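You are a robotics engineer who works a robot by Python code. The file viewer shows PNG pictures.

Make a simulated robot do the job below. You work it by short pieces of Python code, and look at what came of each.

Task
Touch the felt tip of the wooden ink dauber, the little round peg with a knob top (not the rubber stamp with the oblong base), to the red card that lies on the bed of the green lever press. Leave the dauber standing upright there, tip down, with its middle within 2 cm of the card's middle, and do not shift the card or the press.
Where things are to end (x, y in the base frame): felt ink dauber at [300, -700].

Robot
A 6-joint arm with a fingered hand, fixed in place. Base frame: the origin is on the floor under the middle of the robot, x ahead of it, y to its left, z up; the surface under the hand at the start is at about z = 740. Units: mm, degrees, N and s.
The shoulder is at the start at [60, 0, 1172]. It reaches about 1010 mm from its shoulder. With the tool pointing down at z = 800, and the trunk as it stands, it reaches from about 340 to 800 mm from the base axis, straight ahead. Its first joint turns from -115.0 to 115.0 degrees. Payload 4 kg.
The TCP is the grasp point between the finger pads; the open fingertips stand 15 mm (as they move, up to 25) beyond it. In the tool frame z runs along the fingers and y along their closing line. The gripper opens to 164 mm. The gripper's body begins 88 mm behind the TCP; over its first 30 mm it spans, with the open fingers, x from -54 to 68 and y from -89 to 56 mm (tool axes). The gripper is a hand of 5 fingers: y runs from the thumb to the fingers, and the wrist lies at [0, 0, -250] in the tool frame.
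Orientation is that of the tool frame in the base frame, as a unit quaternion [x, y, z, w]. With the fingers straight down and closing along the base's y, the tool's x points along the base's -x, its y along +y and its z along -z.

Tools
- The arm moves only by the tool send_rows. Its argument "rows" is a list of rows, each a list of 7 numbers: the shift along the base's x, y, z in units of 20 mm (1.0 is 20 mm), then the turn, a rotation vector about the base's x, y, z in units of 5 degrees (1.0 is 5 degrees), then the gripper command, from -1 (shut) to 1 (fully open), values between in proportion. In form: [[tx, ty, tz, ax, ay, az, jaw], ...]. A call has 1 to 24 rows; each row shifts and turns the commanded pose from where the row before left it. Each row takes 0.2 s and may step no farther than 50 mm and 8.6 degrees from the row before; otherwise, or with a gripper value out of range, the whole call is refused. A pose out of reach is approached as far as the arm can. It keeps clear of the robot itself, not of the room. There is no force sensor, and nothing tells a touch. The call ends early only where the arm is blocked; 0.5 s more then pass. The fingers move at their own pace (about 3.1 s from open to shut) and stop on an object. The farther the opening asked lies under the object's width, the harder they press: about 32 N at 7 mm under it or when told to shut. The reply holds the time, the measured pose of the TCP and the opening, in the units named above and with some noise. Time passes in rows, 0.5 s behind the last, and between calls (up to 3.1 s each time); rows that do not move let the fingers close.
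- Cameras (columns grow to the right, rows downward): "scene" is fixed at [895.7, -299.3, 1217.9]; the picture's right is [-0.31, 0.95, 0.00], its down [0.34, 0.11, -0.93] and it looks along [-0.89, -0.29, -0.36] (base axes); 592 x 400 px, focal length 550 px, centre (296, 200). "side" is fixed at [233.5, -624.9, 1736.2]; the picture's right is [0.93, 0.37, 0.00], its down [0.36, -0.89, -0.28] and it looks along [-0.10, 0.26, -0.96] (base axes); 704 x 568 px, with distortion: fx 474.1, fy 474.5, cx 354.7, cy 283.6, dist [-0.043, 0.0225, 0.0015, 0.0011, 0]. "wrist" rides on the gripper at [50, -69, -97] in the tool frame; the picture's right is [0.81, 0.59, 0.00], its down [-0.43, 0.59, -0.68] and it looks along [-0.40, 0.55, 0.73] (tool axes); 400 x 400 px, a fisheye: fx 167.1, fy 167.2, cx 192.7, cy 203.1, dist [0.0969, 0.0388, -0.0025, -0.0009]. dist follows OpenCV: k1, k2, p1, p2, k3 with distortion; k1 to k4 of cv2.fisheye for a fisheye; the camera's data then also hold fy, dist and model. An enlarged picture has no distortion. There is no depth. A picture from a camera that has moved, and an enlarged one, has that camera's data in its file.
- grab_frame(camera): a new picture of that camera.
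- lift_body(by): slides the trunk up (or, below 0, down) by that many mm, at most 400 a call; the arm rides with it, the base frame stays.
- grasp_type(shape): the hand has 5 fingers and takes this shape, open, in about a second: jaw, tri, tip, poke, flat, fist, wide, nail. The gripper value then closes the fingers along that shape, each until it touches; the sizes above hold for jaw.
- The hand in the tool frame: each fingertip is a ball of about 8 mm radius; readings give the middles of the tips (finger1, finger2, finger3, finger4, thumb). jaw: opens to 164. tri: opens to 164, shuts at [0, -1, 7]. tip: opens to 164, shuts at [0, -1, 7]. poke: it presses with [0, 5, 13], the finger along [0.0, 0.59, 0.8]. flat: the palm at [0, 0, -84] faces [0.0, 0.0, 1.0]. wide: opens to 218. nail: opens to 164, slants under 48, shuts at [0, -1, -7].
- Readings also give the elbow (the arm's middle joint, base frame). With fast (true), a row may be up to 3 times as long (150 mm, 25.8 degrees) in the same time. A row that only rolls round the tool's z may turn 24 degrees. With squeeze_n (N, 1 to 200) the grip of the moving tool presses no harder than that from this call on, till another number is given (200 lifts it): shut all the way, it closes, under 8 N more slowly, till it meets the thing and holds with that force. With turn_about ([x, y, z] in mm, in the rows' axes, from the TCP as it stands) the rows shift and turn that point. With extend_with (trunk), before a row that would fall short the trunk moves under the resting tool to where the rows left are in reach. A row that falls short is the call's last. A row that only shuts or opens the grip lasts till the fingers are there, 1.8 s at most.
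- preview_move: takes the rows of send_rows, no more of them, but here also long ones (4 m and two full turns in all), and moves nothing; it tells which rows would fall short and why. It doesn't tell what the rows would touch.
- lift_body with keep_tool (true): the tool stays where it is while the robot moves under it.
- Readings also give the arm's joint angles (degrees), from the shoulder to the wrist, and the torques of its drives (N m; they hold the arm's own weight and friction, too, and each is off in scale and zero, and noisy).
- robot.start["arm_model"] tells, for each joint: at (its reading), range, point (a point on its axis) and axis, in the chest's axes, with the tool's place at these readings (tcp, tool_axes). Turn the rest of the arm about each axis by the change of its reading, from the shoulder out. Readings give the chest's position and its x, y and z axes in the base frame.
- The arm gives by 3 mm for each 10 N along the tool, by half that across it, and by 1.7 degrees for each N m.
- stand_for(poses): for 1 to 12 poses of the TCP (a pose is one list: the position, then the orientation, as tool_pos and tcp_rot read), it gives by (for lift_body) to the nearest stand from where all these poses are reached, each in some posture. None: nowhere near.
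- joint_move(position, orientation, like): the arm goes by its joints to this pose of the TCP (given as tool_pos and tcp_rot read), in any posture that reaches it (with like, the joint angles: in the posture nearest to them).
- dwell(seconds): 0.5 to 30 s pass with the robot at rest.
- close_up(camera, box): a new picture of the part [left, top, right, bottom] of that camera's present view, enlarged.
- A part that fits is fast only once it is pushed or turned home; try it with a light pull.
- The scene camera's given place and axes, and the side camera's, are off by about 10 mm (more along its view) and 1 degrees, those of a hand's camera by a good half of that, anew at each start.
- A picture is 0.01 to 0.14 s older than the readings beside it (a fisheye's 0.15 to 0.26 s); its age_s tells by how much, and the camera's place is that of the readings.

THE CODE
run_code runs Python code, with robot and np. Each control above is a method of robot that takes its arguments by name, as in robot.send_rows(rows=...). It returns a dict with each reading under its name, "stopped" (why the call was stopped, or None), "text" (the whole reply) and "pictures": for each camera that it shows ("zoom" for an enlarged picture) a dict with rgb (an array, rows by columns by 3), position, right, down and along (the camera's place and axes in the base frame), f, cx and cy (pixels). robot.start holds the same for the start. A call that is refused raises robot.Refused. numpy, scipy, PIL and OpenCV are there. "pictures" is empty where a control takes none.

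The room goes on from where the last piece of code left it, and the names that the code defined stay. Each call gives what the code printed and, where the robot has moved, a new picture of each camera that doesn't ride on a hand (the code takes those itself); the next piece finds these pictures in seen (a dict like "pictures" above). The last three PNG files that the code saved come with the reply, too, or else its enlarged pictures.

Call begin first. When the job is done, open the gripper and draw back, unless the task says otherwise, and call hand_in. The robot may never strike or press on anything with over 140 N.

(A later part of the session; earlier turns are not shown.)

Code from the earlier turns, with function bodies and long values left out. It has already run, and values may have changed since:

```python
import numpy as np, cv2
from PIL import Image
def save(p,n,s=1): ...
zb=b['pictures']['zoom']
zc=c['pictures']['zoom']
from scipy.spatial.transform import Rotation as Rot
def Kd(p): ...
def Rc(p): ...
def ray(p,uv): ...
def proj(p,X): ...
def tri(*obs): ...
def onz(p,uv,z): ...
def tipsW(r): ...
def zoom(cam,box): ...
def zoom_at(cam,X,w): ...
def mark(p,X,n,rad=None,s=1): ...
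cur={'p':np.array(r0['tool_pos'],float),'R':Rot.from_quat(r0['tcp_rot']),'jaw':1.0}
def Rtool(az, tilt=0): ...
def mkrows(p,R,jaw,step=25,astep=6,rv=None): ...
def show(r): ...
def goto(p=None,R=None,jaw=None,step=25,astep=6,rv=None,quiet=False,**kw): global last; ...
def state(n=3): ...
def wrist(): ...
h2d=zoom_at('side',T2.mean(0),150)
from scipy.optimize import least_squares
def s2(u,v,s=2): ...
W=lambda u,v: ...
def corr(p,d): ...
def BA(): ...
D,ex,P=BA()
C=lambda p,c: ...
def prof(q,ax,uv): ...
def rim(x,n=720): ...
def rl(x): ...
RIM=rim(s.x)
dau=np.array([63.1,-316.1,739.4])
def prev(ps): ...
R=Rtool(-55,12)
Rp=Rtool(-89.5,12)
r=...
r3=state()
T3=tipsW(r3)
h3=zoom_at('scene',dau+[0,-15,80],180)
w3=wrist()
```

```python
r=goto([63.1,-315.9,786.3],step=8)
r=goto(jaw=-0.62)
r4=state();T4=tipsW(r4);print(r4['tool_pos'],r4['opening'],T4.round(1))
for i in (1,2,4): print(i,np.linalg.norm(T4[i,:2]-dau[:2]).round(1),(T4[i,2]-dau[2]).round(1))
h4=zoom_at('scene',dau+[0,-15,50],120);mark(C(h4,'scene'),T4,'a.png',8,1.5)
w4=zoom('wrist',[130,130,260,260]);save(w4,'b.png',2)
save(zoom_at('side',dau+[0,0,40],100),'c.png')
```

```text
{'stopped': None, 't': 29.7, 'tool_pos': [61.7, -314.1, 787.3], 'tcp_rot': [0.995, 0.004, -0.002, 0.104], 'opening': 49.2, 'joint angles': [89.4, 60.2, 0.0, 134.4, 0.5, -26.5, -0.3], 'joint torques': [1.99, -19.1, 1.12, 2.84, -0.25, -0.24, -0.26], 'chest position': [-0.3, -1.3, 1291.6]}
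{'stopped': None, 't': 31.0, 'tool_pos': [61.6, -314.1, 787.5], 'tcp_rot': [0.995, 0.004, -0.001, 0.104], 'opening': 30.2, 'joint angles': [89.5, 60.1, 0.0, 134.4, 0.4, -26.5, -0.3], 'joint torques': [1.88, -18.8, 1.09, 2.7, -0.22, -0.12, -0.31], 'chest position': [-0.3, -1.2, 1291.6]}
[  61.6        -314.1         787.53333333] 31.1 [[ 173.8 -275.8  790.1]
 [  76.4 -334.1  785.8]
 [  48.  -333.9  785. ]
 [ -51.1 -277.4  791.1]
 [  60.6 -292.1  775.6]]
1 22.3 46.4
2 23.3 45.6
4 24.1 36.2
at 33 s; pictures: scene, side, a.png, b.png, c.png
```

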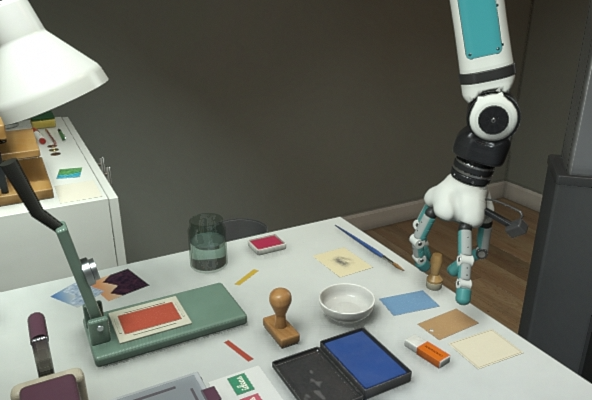

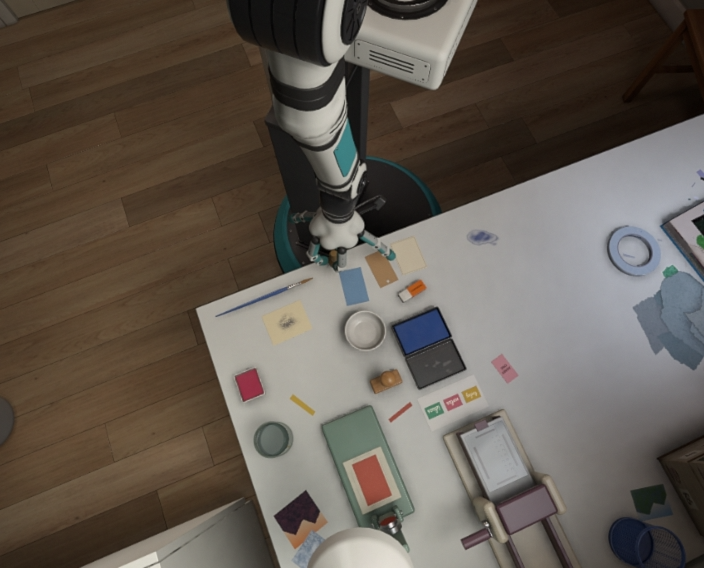

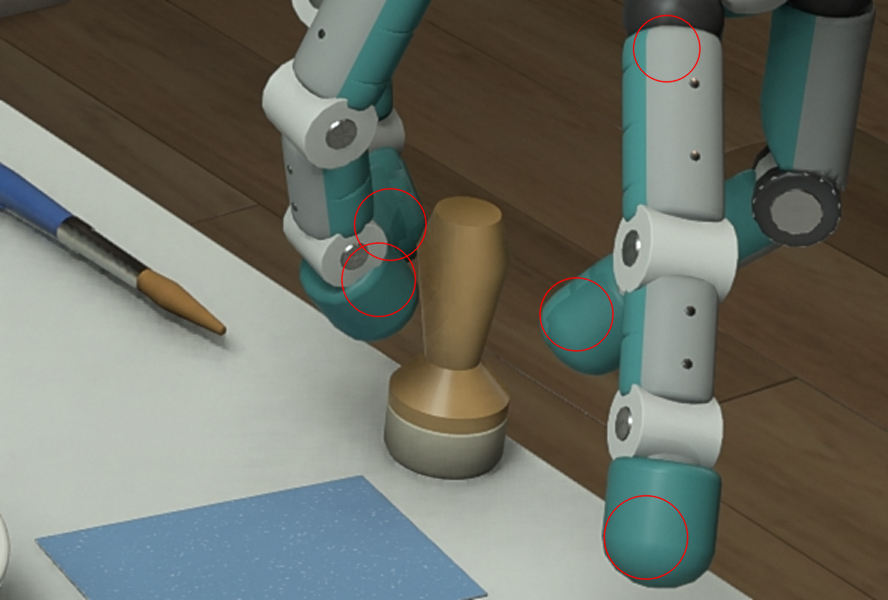

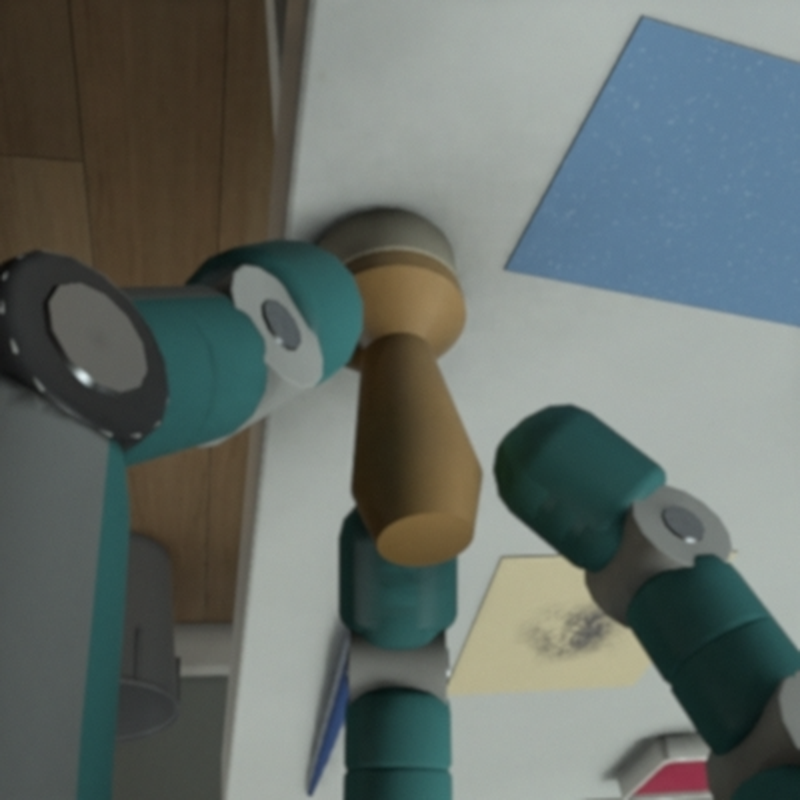

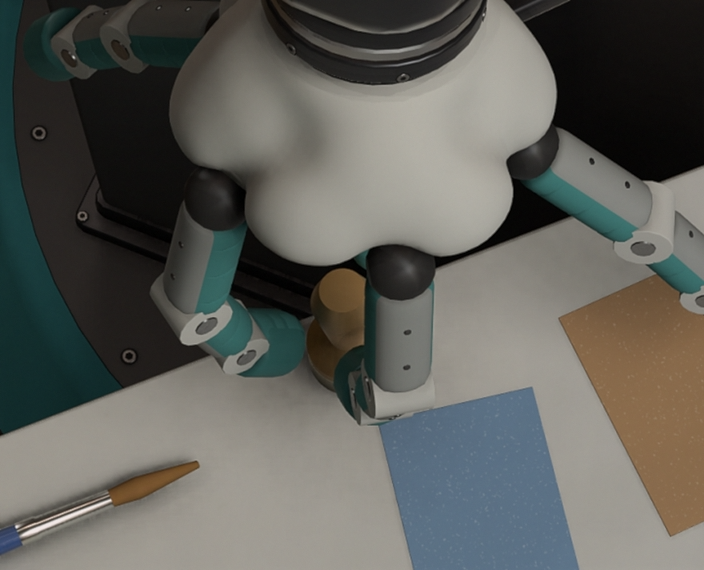

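```python
r=goto(cur['p']+[1.2,-1.2,-1.8])
r=goto(jaw=-1.0,squeeze_n=5)
r=robot.dwell(seconds=1.5);show(r)
r5=state();T5=tipsW(r5);print(r5['tool_pos'],r5['opening'],T5.round(1))
for i in (1,2,4): print(i,np.linalg.norm(T5[i,:2]-dau[:2]).round(1),(T5[i,2]-dau[2]).round(1))
def wire(base,ax=(0,0,1)):
    ax=np.array(ax,float);ax/=np.linalg.norm(ax);e1=np.cross(ax,[0,1,0]);e1/=np.linalg.norm(e1);e2=np.cross(ax,e1);a=np.linspace(0,2*np.pi,24,endpoint=False)
    return np.vstack([base+h*ax+rr*(np.outer(np.cos(a),e1)+np.outer(np.sin(a),e2)) for h,rr in [(0,12.8),(15,13),(59,6.9)]])
def dots(p,X,n,s=1):
    im=cv2.resize(p['rgb'],None,fx=s,fy=s,interpolation=cv2.INTER_CUBIC)
    for uv in proj(p,X): cv2.circle(im,tuple(int(round(((k+.5)*s-.5)*16)) for k in uv),20,(255,0,0),-1,cv2.LINE_AA,4)
    Image.fromarray(im).save(n)
h5=zoom_at('scene',dau+[0,-15,50],100);dots(C(h5,'scene'),wire(dau),'a.png',1.5)
w5=zoom('wrist',[130,130,260,260]);save(w5,'b.png',2)
```

```text
{'stopped': None, 't': 33.1, 'tool_pos': [62.9, -315.1, 786.2], 'tcp_rot': [0.995, 0.004, -0.002, 0.104], 'opening': 31.1, 'joint angles': [89.2, 60.4, 0.0, 134.0, 0.6, -26.4, -0.1], 'joint torques': [1.63, -18.73, 1.07, 2.62, -0.14, -0.1, -0.27], 'chest position': [-0.2, -1.2, 1291.5]}
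{'stopped': None, 't': 34.6, 'tool_pos': [62.8, -314.9, 786.2], 'tcp_rot': [0.995, 0.004, -0.001, 0.104], 'opening': 12.9, 'joint angles': [89.2, 60.4, 0.0, 134.0, 0.5, -26.4, -0.1], 'joint torques': [2.04, -18.74, 1.25, 2.76, -0.19, -0.19, -0.3], 'chest position': [-0.3, -1.2, 1291.5]}
{'stopped': None, 't': 36.1, 'tool_pos': [62.8, -314.9, 786.2], 'tcp_rot': [0.995, 0.004, -0.001, 0.104], 'opening': 12.9, 'joint angles': [89.2, 60.4, 0.0, 134.0, 0.5, -26.4, -0.1], 'joint torques': [1.99, -18.79, 1.23, 2.59, -0.17, -0.17, -0.3], 'chest position': [-0.3, -1.2, 1291.6]}
[  62.8 -314.9  786.2] 12.9 [[ 156.1 -284.9  777.6]
 [  72.5 -328.3  782.9]
 [  54.  -329.1  782.1]
 [ -31.  -286.3  777.4]
 [  63.6 -303.1  776.9]]
1 15.4 43.5
2 15.9 42.7
4 13.0 37.5
at 38 s; pictures: scene, side, a.png, b.png
```

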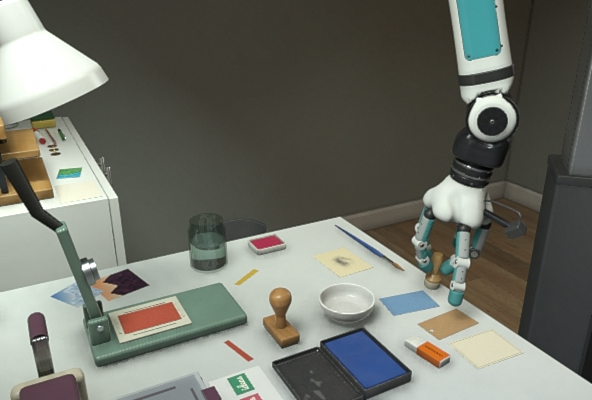

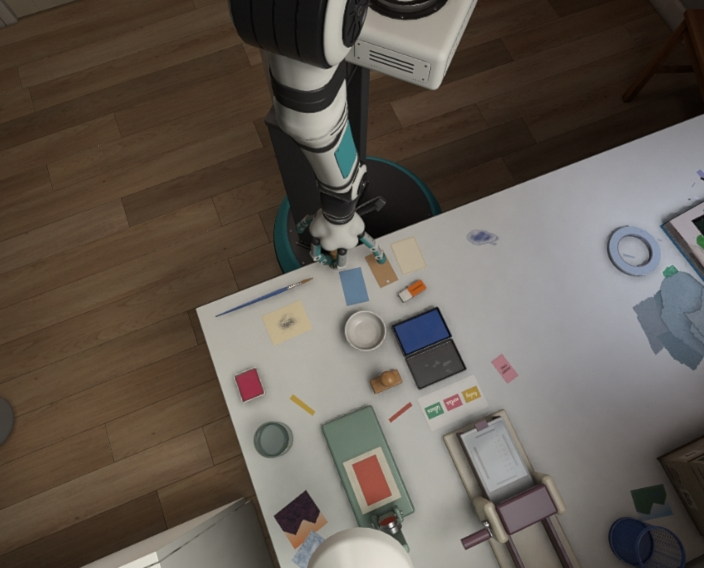

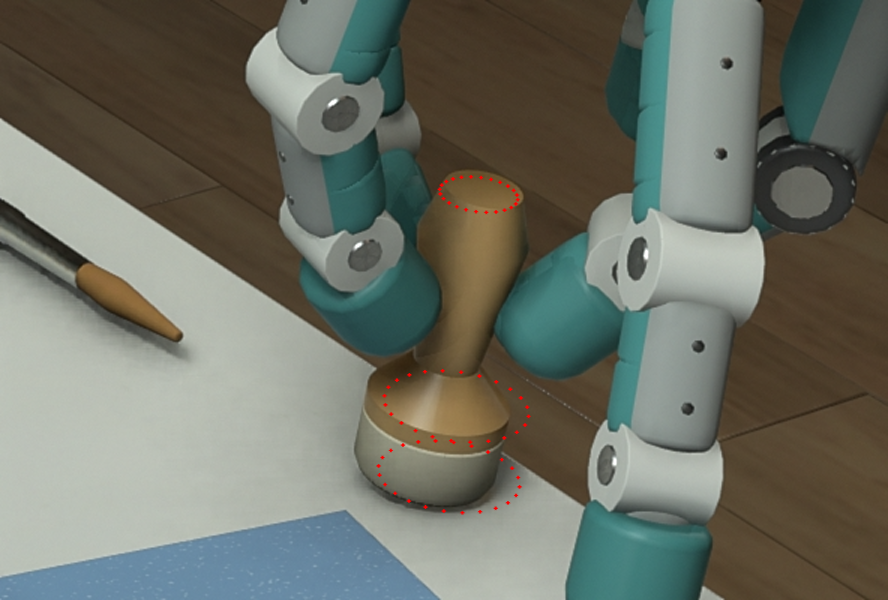

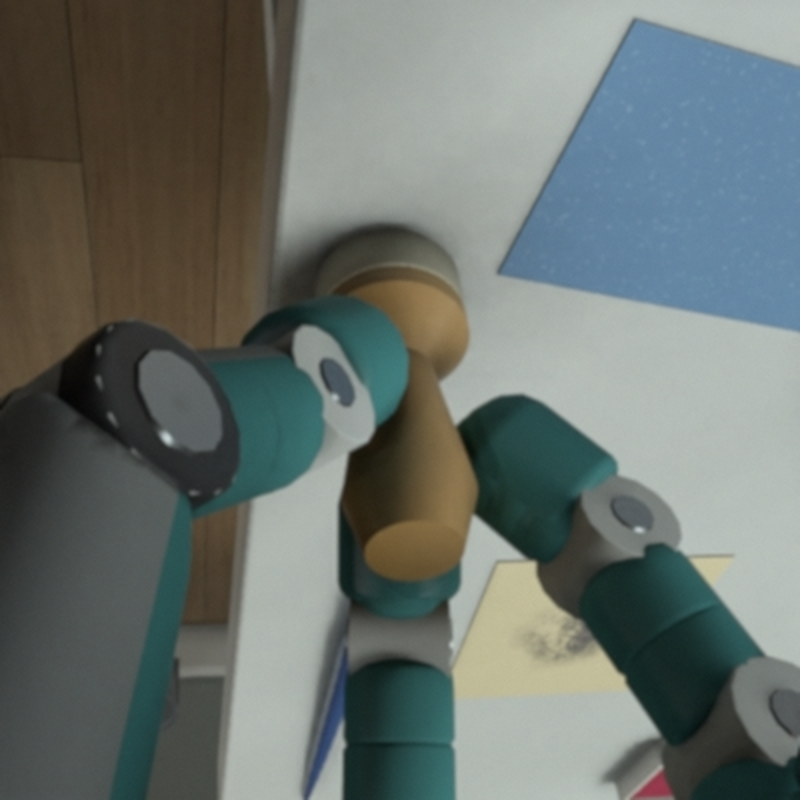

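```python
r=goto(cur['p']+[0,0,15],step=4)
r=goto(cur['p']+[0,-20,45],step=8)
r6=state();T6=tipsW(r6);print(r6['tool_pos'],r6['opening'],T6.round(1))
b6=dau+r6['tool_pos']-r5['tool_pos']
h6=zoom_at('scene',b6+[0,-15,50],100);dots(C(h6,'scene'),wire(b6),'a.png',1.5)
w6=zoom('wrist',[130,130,260,260]);save(w6,'b.png',2)
```

```text
{'stopped': None, 't': 39.0, 'tool_pos': [63.9, -316.6, 800.2], 'tcp_rot': [0.995, 0.004, -0.001, 0.104], 'opening': 13.0, 'joint angles': [89.1, 57.6, 0.0, 135.6, 0.6, -25.2, -0.1], 'joint torques': [2.26, -19.08, 1.15, 2.28, -0.25, -0.07, -0.31], 'chest position': [-0.3, -1.2, 1291.6]}
{'stopped': None, 't': 40.8, 'tool_pos': [63.3, -335.9, 845.6], 'tcp_rot': [0.995, 0.004, -0.001, 0.104], 'opening': 13.0, 'joint angles': [89.1, 48.5, 0.0, 137.8, 0.8, -18.3, -0.4], 'joint torques': [2.23, -17.87, 1.19, 1.18, -0.23, -0.2, -0.27], 'chest position': [-0.4, -1.0, 1291.5]}
[  63.3 -336.1  845.4] 13.0 [[ 156.8 -306.1  835.3]
 [  73.  -349.5  842.1]
 [  54.3 -349.6  841.5]
 [ -31.1 -307.   836.4]
 [  64.1 -324.3  836.1]]
at 42 s; pictures: scene, side, a.png, b.png
```

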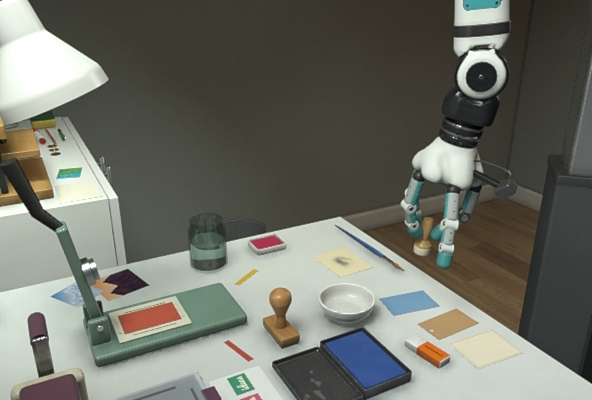

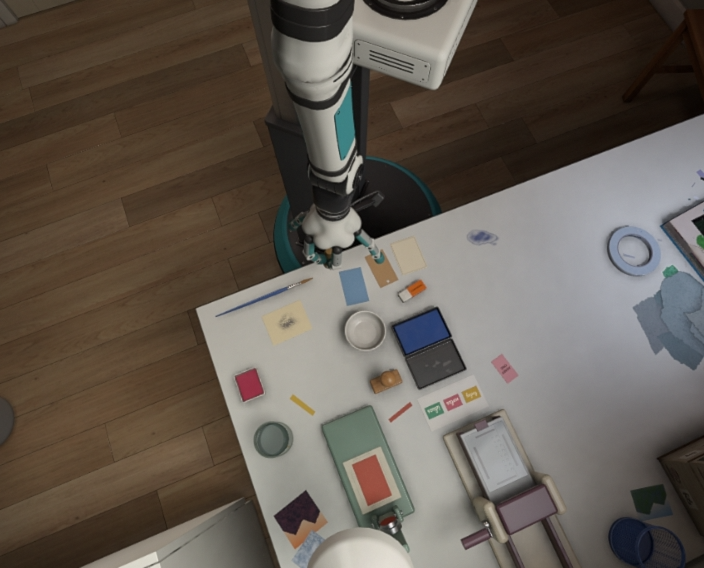

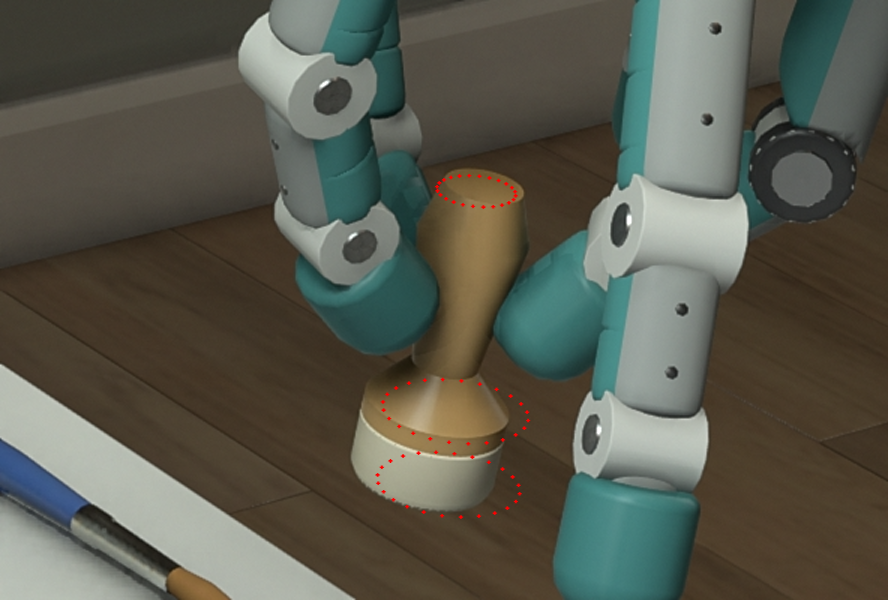

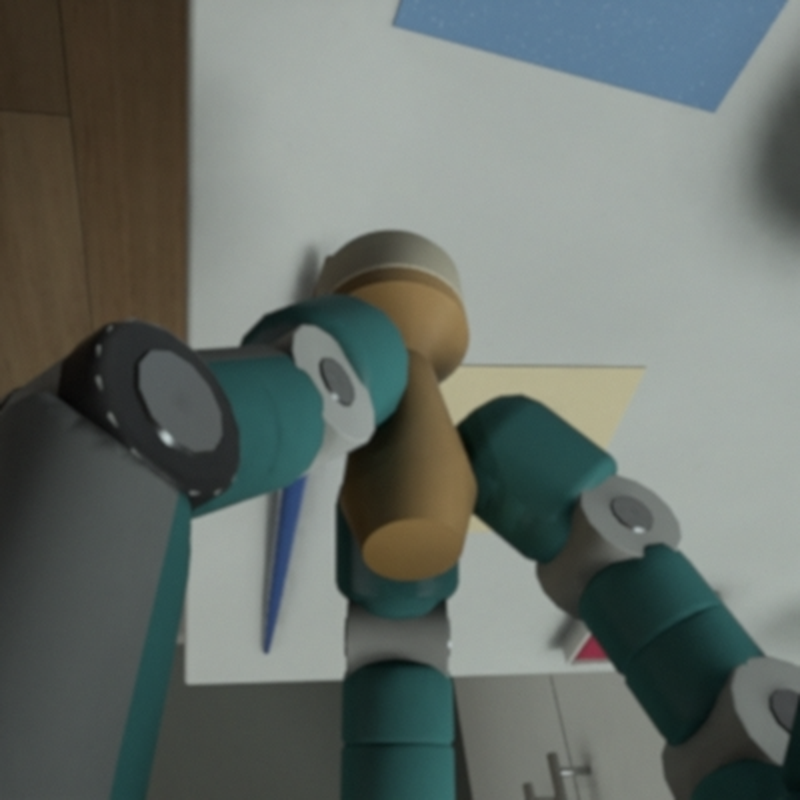

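```python
r=goto([65.5,-540,885],step=12)
if not r['stopped']:
    r=robot.lift_body(by=-120,keep_tool=True);show(r)
    print(prev([([215,-600,860],Rtool(-62,8))]))
    r=goto([215,-600,860],Rtool(-62,8),step=12,astep=3)
r7=state();T7=tipsW(r7);print(r7['tool_pos'],r7['opening'],T7.round(1))
h7=zoom_at('scene',r7['tool_pos']+[0,-15,0],100);save(h7,'a.png',2)
w7=zoom('wrist',[130,130,260,260]);save(w7,'b.png',2)
```

```text
{'stopped': None, 't': 46.4, 'tool_pos': [64.9, -539.7, 884.0], 'tcp_rot': [0.995, 0.004, -0.001, 0.104], 'opening': 13.0, 'joint angles': [89.4, 50.2, 0.0, 107.3, -1.1, 10.6, 1.3], 'joint torques': [1.92, -24.57, 1.27, -3.17, -0.26, -0.24, -0.25], 'chest position': [-1.3, -2.3, 1292.0]}
{'stopped': None, 't': 48.8, 'tool_pos': [64.8, -539.7, 883.6], 'tcp_rot': [0.995, 0.004, -0.001, 0.104], 'opening': 13.0, 'joint angles': [89.4, 34.0, 0.0, 112.2, -0.5, 21.9, 0.7], 'joint torques': [1.98, -21.14, 1.16, -5.25, -0.19, -0.28, -0.28], 'chest position': [0.7, -1.9, 1172.3]}
every row is in reach
fingertips at the last pose, as now bent (base frame): [[283.0, -528.0, 852.0], [229.0, -607.0, 856.0], [211.0, -615.0, 855.0], [117.0, -616.0, 852.0], [209.0, -588.0, 851.0]]
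{'stopped': None, 't': 52.6, 'tool_pos': [212.8, -599.5, 859.0], 'tcp_rot': [0.968, 0.241, 0.018, 0.067], 'opening': 12.9, 'joint angles': [76.4, 47.5, 0.0, 90.8, 3.9, 34.1, -17.4], 'joint torques': [2.19, -25.98, 1.25, -6.26, -0.08, -0.03, -0.35], 'chest position': [-0.1, -1.6, 1172.9]}
[ 212.8 -599.5  859. ] 12.9 [[ 281.6 -529.1  851.4]
 [ 227.4 -607.1  855. ]
 [ 210.7 -614.6  855. ]
 [ 115.5 -616.8  851.6]
 [ 207.8 -588.1  850.5]]
at 54 s; pictures: scene, side, a.png, b.png
```

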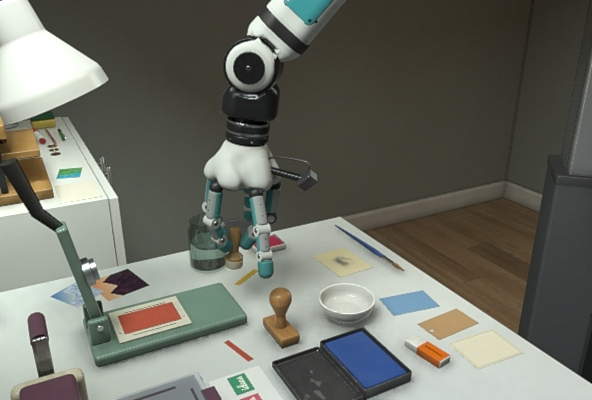

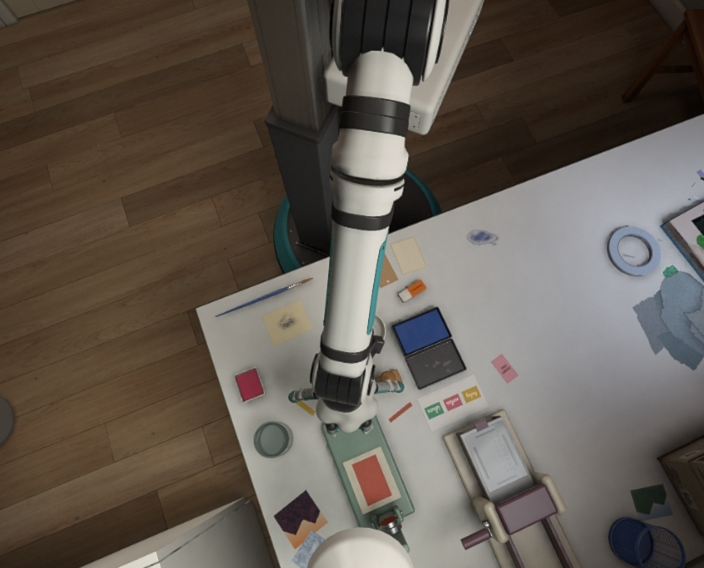

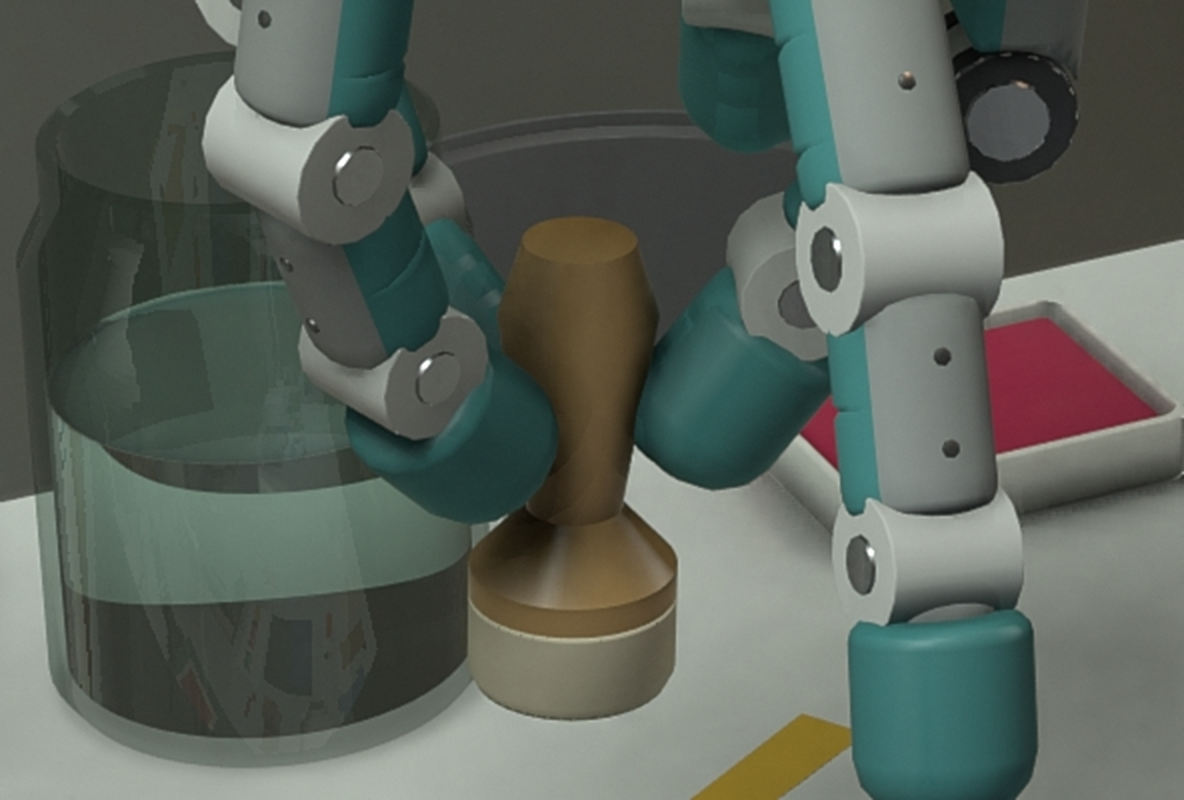

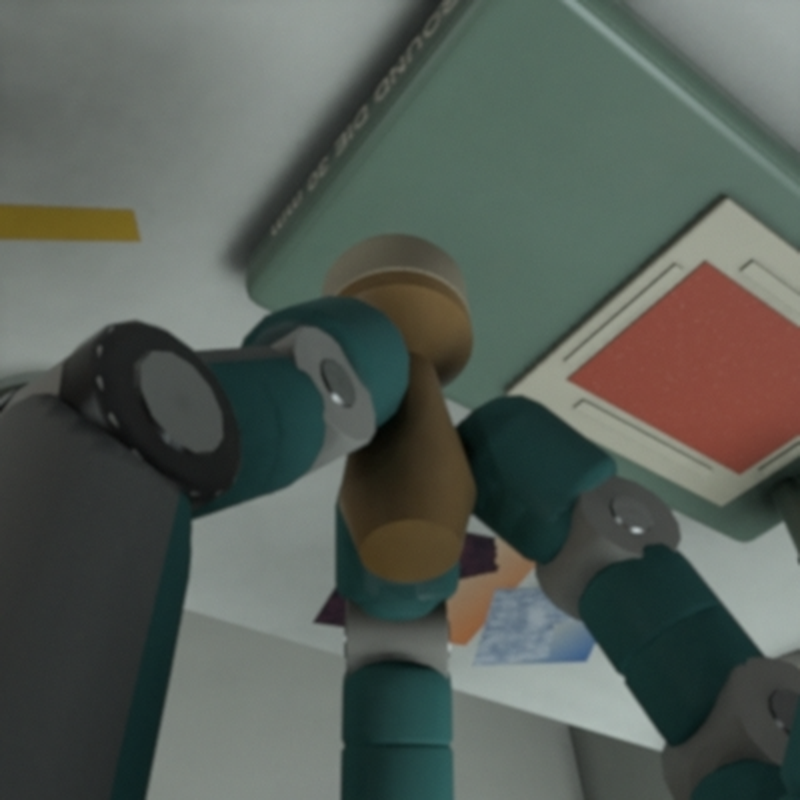

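```python
def circ(base,ax,h,rr,n=360):
    ax=np.array(ax,float);ax/=np.linalg.norm(ax);e1=np.cross(ax,[0,1,0]);e1/=np.linalg.norm(e1);e2=np.cross(ax,e1);a=np.linspace(0,2*np.pi,n)
    return base+h*ax+rr*(np.outer(np.cos(a),e1)+np.outer(np.sin(a),e2))
# wrist offsets from the known standing dauber
q4=C(w4,'wrist')
print('w4 top pred',proj(q4,dau+[0,0,59])*2,'seen (425,540)')
b=proj(q4,circ(dau,(0,0,1),0,12.8))*2;print('w4 foot top/right',b[b[:,1].argmin()],b[b[:,0].argmax()],'seen (385,207)')
offT=np.array([425,540])-proj(q4,dau+[0,0,59])[0]*2;offB=np.array([385,207])-b[b[:,1].argmin()]
def fitd(hs,top_s,bot_s,midx,wz,top_w,foot_w,b0):
    qs,qw=C(hs,'scene'),C(wz,'wrist')
    def f(x):
        ax=np.array([x[3],x[4],1]);ax/=np.linalg.norm(ax);base=x[:3]
        e=list((proj(qs,base+59*ax)[0]*2-top_s)/8)
        c=proj(qs,circ(base,ax,0,12.8))*2;e+=[(c[:,1].max()-bot_s)/8,((c[:,0].max()+c[:,0].min())/2-midx)/8]
        e+=list((proj(qw,base+59*ax)[0]*2+offT-top_w)/14)
        c=proj(qw,circ(base,ax,0,12.8))*2;e+=list((np.array([c[c[:,1]<c[:,1].min()+6,0].mean(),c[:,1].min()])+offB-foot_w)/10)
        return e
    s=least_squares(f,np.r_[b0,0,0],x_scale=[1,1,1,.02,.02]);ax=np.r_[s.x[3:],1];ax/=np.linalg.norm(ax)
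    print(np.round(s.fun,1));return s.x[:3],ax
b7,ax7=fitd(h7,(580,240),720,572,w7,(408,551),(395,234),r7['tool_pos']-[0,0,47])
R7=Rot.from_quat(r7['tcp_rot'])
bt=R7.inv().apply(b7-r7['tool_pos']);at=R7.inv().apply(ax7)
print(b7.round(1),ax7.round(3),np.degrees(np.arccos(ax7[2])),bt.round(1),at.round(3),np.degrees(np.arccos(-at[2])))
tgt=np.array([303,-696,760.7])
for t in (5,6,7,8,10):
    R=Rtool(-62,t);tcp=tgt-R.apply(bt);w=tcp-250*R.as_matrix()[:,2]
    # wrist drum r 40, half width 45
    az=np.arctan2(w[1],w[0]-60);lat=np.array([-np.sin(az),np.cos(az),0])
    out=[]
    for dz in (0,15):
        d=RIM-w-[0,0,dz];l=d@lat;rad=np.linalg.norm(d-np.outer(l,lat),axis=1);out.append(np.hypot(np.maximum(np.abs(l)-45,0),np.maximum(rad-40,0)).min().round(1))
    print(t,tcp.round(1),w.round(),out,np.degrees(np.arccos(R.apply(at)[2])).round(1))
```

```text
w4 top pred [[414.44793856 519.09485837]] seen (425,540)
w4 foot top/right [377.09210821 190.61728819] [441.22911316 241.54916677] seen (385,207)
[ 0.1  0.4 -0.   0.2 -0.1  0.5  0.2  0.4]
[ 217.1 -604.3  813.4] [-0.057  0.04   0.998] 4.011564869743428 [ 1.5 -0.1 46. ] [-0.029  0.076 -0.997] 4.692071107266521
5 [ 299.9 -693.2  806.5] [ 290. -674. 1056.] [np.float64(26.8), np.float64(19.6)] 1.8
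6 [ 299.5 -692.5  806.5] [ 287. -669. 1055.] [np.float64(31.4), np.float64(24.5)] 2.3
7 [ 299.1 -691.8  806.4] [ 285. -665. 1055.] [np.float64(36.0), np.float64(29.4)] 3.1
8 [ 298.7 -691.1  806.3] [ 282. -660. 1054.] [np.float64(40.7), np.float64(34.4)] 4.0
10 [ 298.  -689.7  806. ] [ 278. -651. 1052.] [np.float64(50.4), np.float64(44.5)] 5.9
at 54 s; pictures: none, as the robot has not moved
```

```python
def upright(R,at,extra=1.0):
    a=R.apply(at);v=np.cross(a,[0,0,1]);Q=Rot.from_rotvec(v/np.linalg.norm(v)*np.arccos(a[2]))
    return Rot.from_rotvec([-extra,0,0],degrees=True)*Q*R
Rq=upright(Rtool(-60,5),at,1.0);tcp=tgt-Rq.apply(bt);print(tcp,tcp-250*Rq.as_matrix()[:,2],Rq.apply(at))
r=goto([255,-645,852],Rq,step=10,astep=2)
if not r['stopped']: r=goto([262,-652,822],step=8)
if not r['stopped']: r=goto([282,-674,822],step=6)
r8=state();print(r8['tool_pos'])
h8=zoom('scene',[0,30,330,380]);save(h8,'a.png',2)
save(zoom('side',[290,400,450,568]),'b.png',1.3)
w8=zoom('wrist',[130,130,260,260]);save(w8,'c.png',2)
```

```text
[ 301.18488659 -692.27899859  806.54611349] [ 297.9531365  -667.74041984 1055.31792448] [-1.00041795e-15  1.74524064e-02  9.99847695e-01]
{'stopped': None, 't': 56.0, 'tool_pos': [254.5, -643.4, 849.9], 'tcp_rot': [0.964, 0.261, -0.007, 0.051], 'opening': 12.4, 'joint angles': [72.8, 56.2, 0.0, 74.9, -1.6, 43.0, -11.9], 'joint torques': [1.82, -29.43, 1.18, -6.68, -0.12, 0.08, -0.26], 'chest position': [0.3, -1.9, 1172.9]}
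{'stopped': None, 't': 57.2, 'tool_pos': [262.7, -650.9, 821.8], 'tcp_rot': [0.965, 0.259, -0.007, 0.05], 'opening': 12.7, 'joint angles': [72.3, 60.8, 0.0, 70.8, -1.6, 42.6, -11.3], 'joint torques': [1.8, -30.13, 1.12, -6.43, -0.2, -0.11, -0.31], 'chest position': [0.3, -2.0, 1172.9]}
{'stopped': None, 't': 58.5, 'tool_pos': [282.7, -672.8, 821.7], 'tcp_rot': [0.965, 0.259, -0.008, 0.05], 'opening': 12.6, 'joint angles': [71.3, 65.2, 0.0, 61.9, -1.6, 47.2, -10.3], 'joint torques': [2.04, -30.75, 1.2, -6.51, -0.27, -0.04, -0.27], 'chest position': [0.5, -2.2, 1173.3]}
[ 282.3 -672.7  821.6]
at 60 s; pictures: scene, side, a.png, b.png, c.png
```

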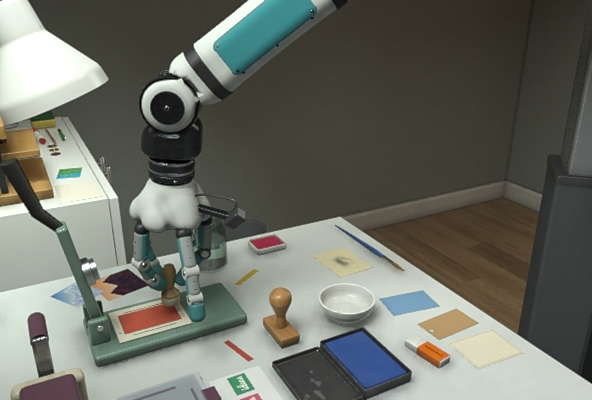

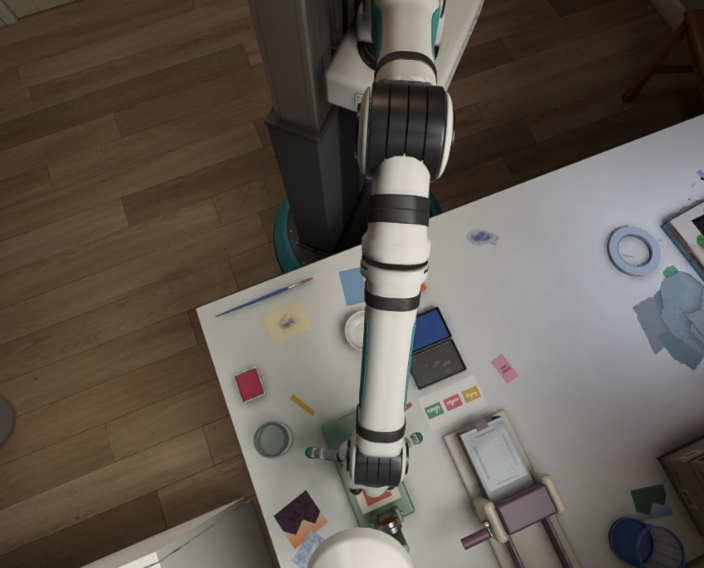

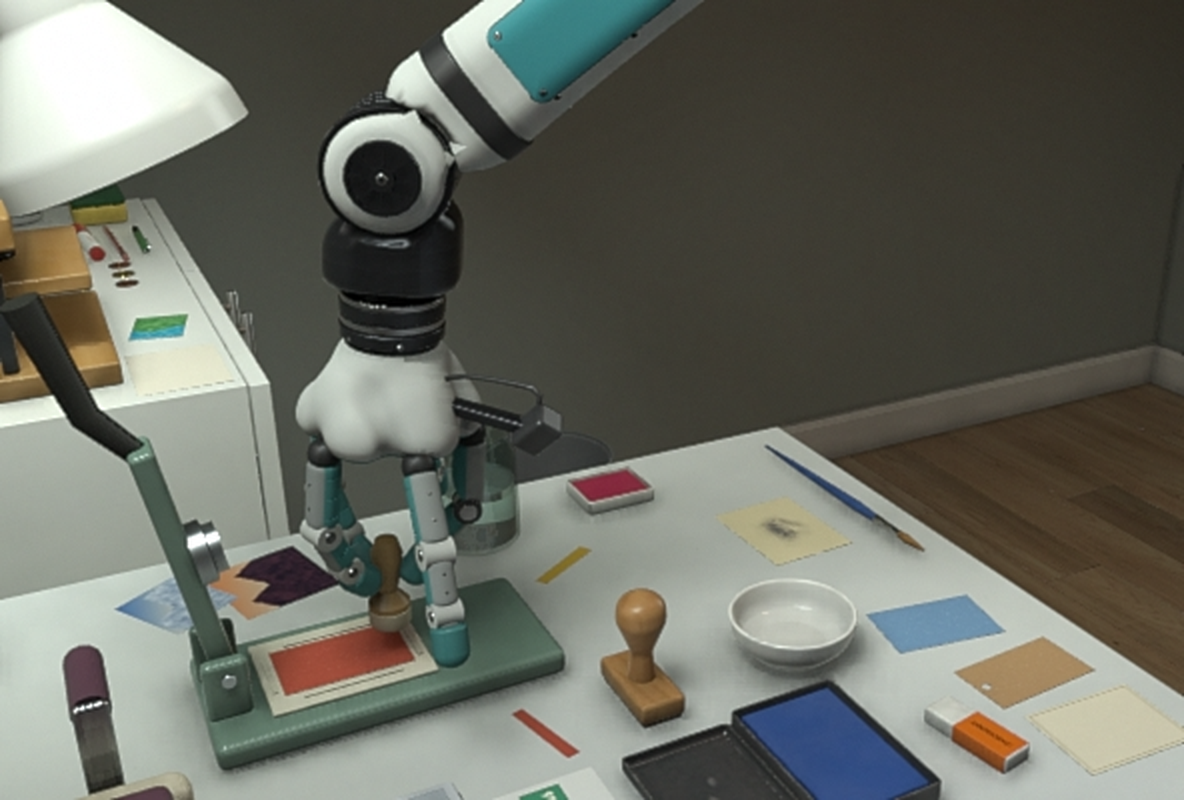

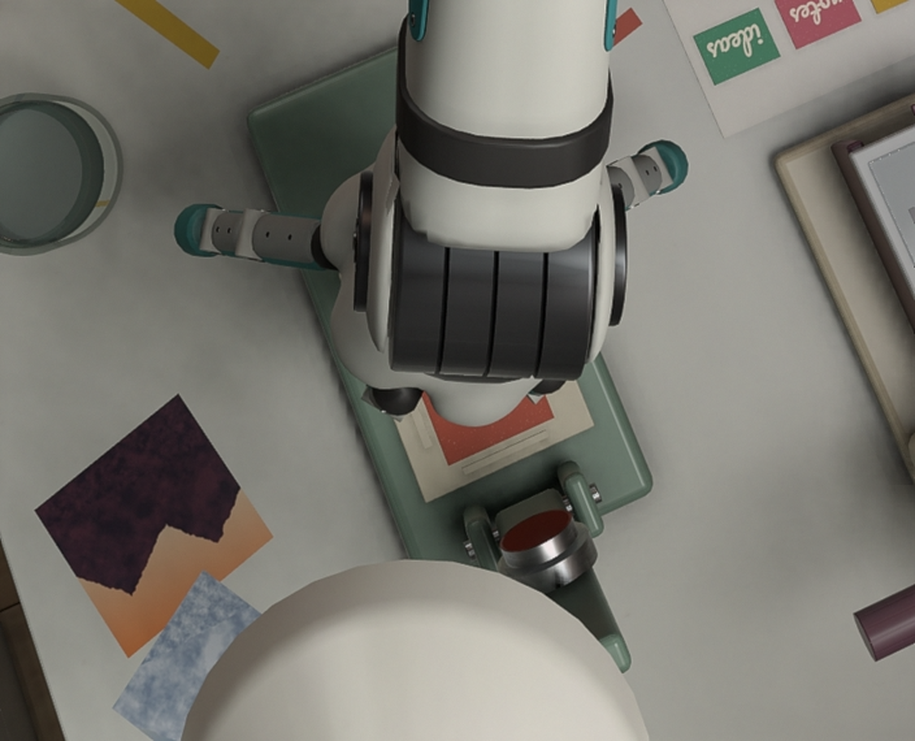

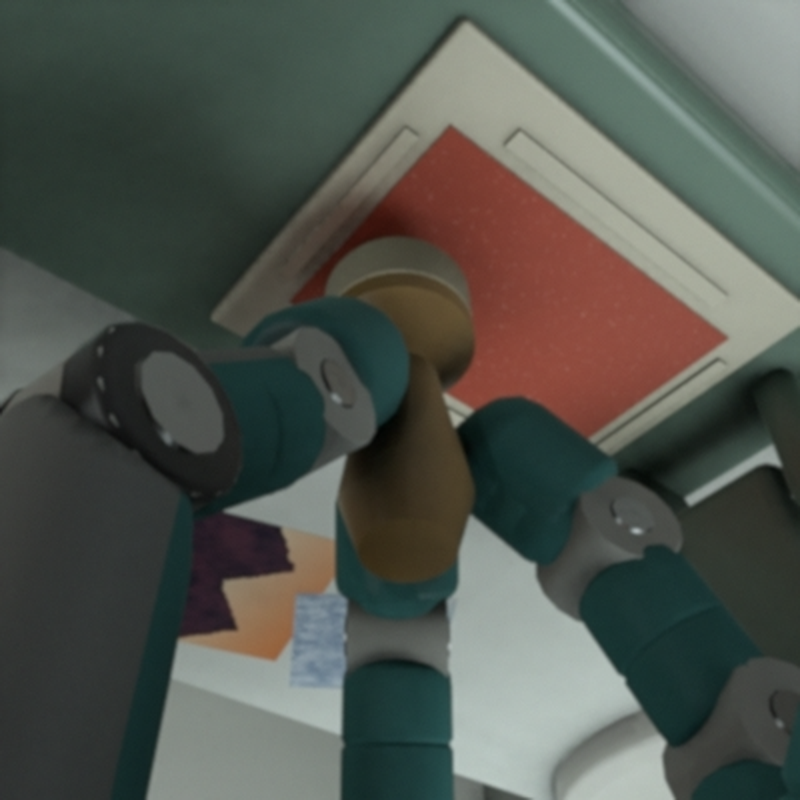

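```python
r=goto([300.5,-693.5,816],step=5)
r=goto([300.5,-693.5,812],step=2)
r9=state();print(r9['tool_pos'])
R9=Rot.from_quat(r9['tcp_rot']);b9=r9['tool_pos']+R9.apply(bt);print(b9,R9.apply(at))
h9=zoom_at('scene',tgt+[0,-15,40],100);dots(C(h9,'scene'),np.vstack([wire(b9,R9.apply(at))]+[P['c%d'%i] for i in (1,2,3,4)]),'a.png',2)
w9=zoom('wrist',[130,130,260,260]);save(w9,'c.png',2)
```

```text
{'stopped': None, 't': 61.6, 'tool_pos': [300.4, -692.2, 816.1], 'tcp_rot': [0.965, 0.259, -0.008, 0.05], 'opening': 11.5, 'joint angles': [70.4, 70.7, 0.0, 52.1, -1.6, 51.4, -9.5], 'joint torques': [1.6, -31.71, 1.13, -6.96, -0.23, -0.1, -0.26], 'chest position': [0.5, -2.3, 1173.3]}
{'stopped': None, 't': 62.4, 'tool_pos': [300.0, -692.7, 811.1], 'tcp_rot': [0.965, 0.259, -0.008, 0.05], 'opening': 11.5, 'joint angles': [70.4, 71.2, 0.0, 51.8, -1.6, 51.2, -9.5], 'joint torques': [2.17, -31.43, 1.16, -7.63, -0.16, -0.11, -0.34], 'chest position': [0.4, -2.2, 1173.3]}
[ 299.9        -692.8         811.03333333]
[ 301.60158589 -696.63253263  765.1920538 ] [0.00243157 0.01985726 0.99979987]
at 64 s; pictures: scene, side, a.png, c.png
```

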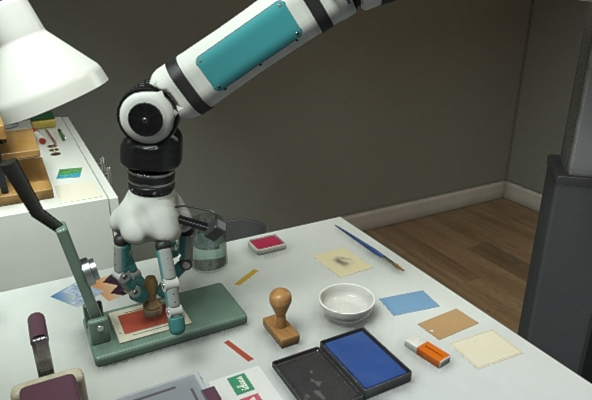

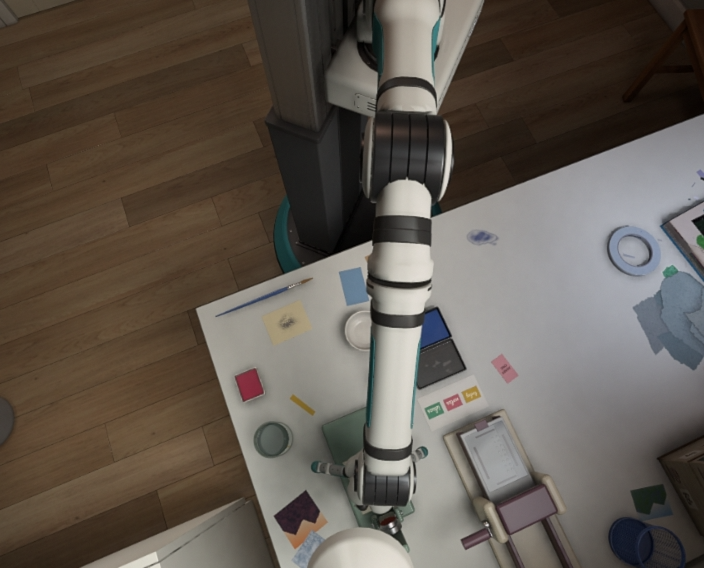

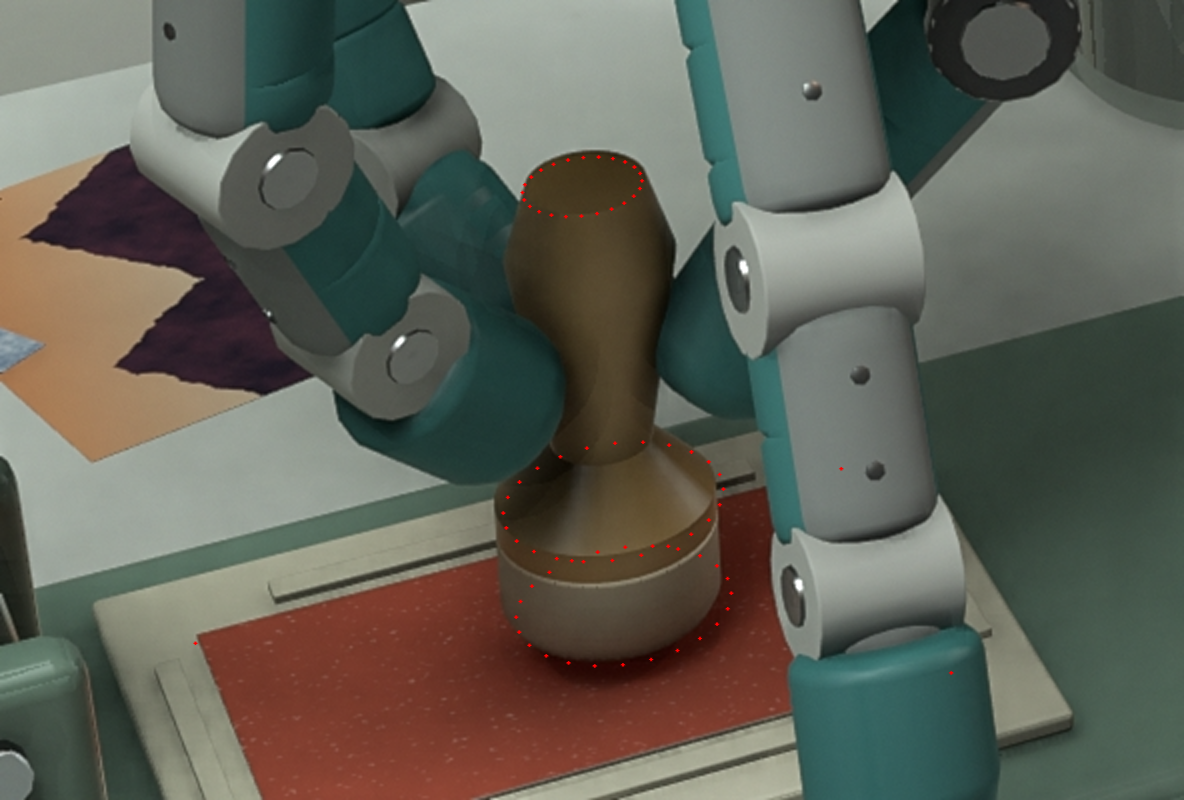

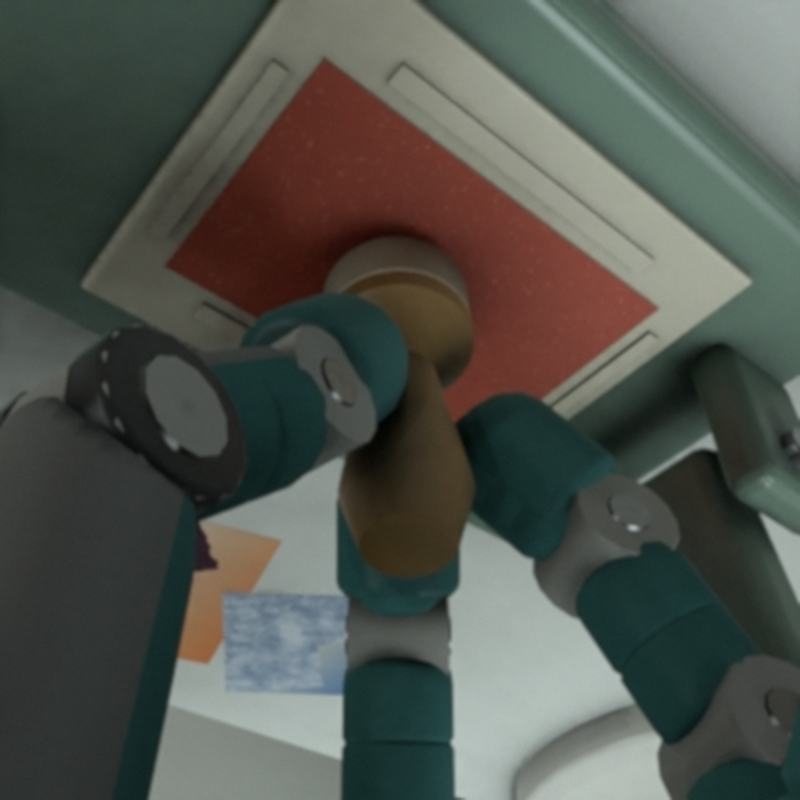

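```python
def track(a,b,box,m=30):
    l,t,r_,bo=box;A=cv2.cvtColor(a['rgb'],cv2.COLOR_RGB2GRAY).astype(np.float32);B=cv2.cvtColor(b['rgb'],cv2.COLOR_RGB2GRAY).astype(np.float32)
    l0,t0=max(l-m,0),max(t-m,0)
    s=cv2.matchTemplate(B[t0:bo+m,l0:r_+m],A[t:bo,l:r_],cv2.TM_CCOEFF_NORMED);y,x=np.unravel_index(s.argmax(),s.shape)
    def sub(v,i): 
        return 0 if i in(0,len(v)-1) else .5*(v[i-1]-v[i+1])/(v[i-1]-2*v[i]+v[i+1])
    return np.round([x+l0-l+sub(s[y],x),y+t0-t+sub(s[:,x],y)],1)
boxF=(255,245,352,305);boxH=(110,55,180,120);boxC=(45,295,135,380)
goto(cur['p']+[1.5,-1,-2],quiet=True)
for k in range(4):
    if k: goto(cur['p']+[0,0,-1],quiet=True)
    r=robot.dwell(seconds=0.5);h=zoom_at('scene',tgt+[0,-15,40],100)
    print(cur['p'],r['tool_pos'],r['opening'],r['joint torques'][1:6],'foot',track(h9,h,boxF),'finger',track(h9,h,boxH),'card',track(h9,h,boxC,8))
save(h,'a.png',2)
```

```text
[ 302.  -694.5  810. ] [301.9, -693.4, 809.8] 11.1 [-31.92, 1.19, -7.12, -0.22, -0.02] foot [-4.7 11.1] finger [-5.3 11.8] card [-0.  0.]
[ 302.  -694.5  809. ] [301.6, -693.0, 807.9] 11.1 [-31.72, 1.07, -7.34, -0.23, -0.03] foot [-4.8 16.1] finger [-4.9 17.3] card [-0.  0.]
[ 302.  -694.5  808. ] [302.5, -694.0, 806.4] 11.1 [-30.51, 1.18, -6.76, -0.17, 0.05] foot [-5.9 18.8] finger [-5.4 20.8] card [0. 0.]
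[ 302.  -694.5  807. ] [302.5, -693.9, 805.9] 13.0 [-31.76, 1.14, -7.25, -0.23, -0.01] foot [-5.1 18.8] finger [-5.8 23.5] card [0.9 0.6]
at 68 s; pictures: scene, side, a.png
```

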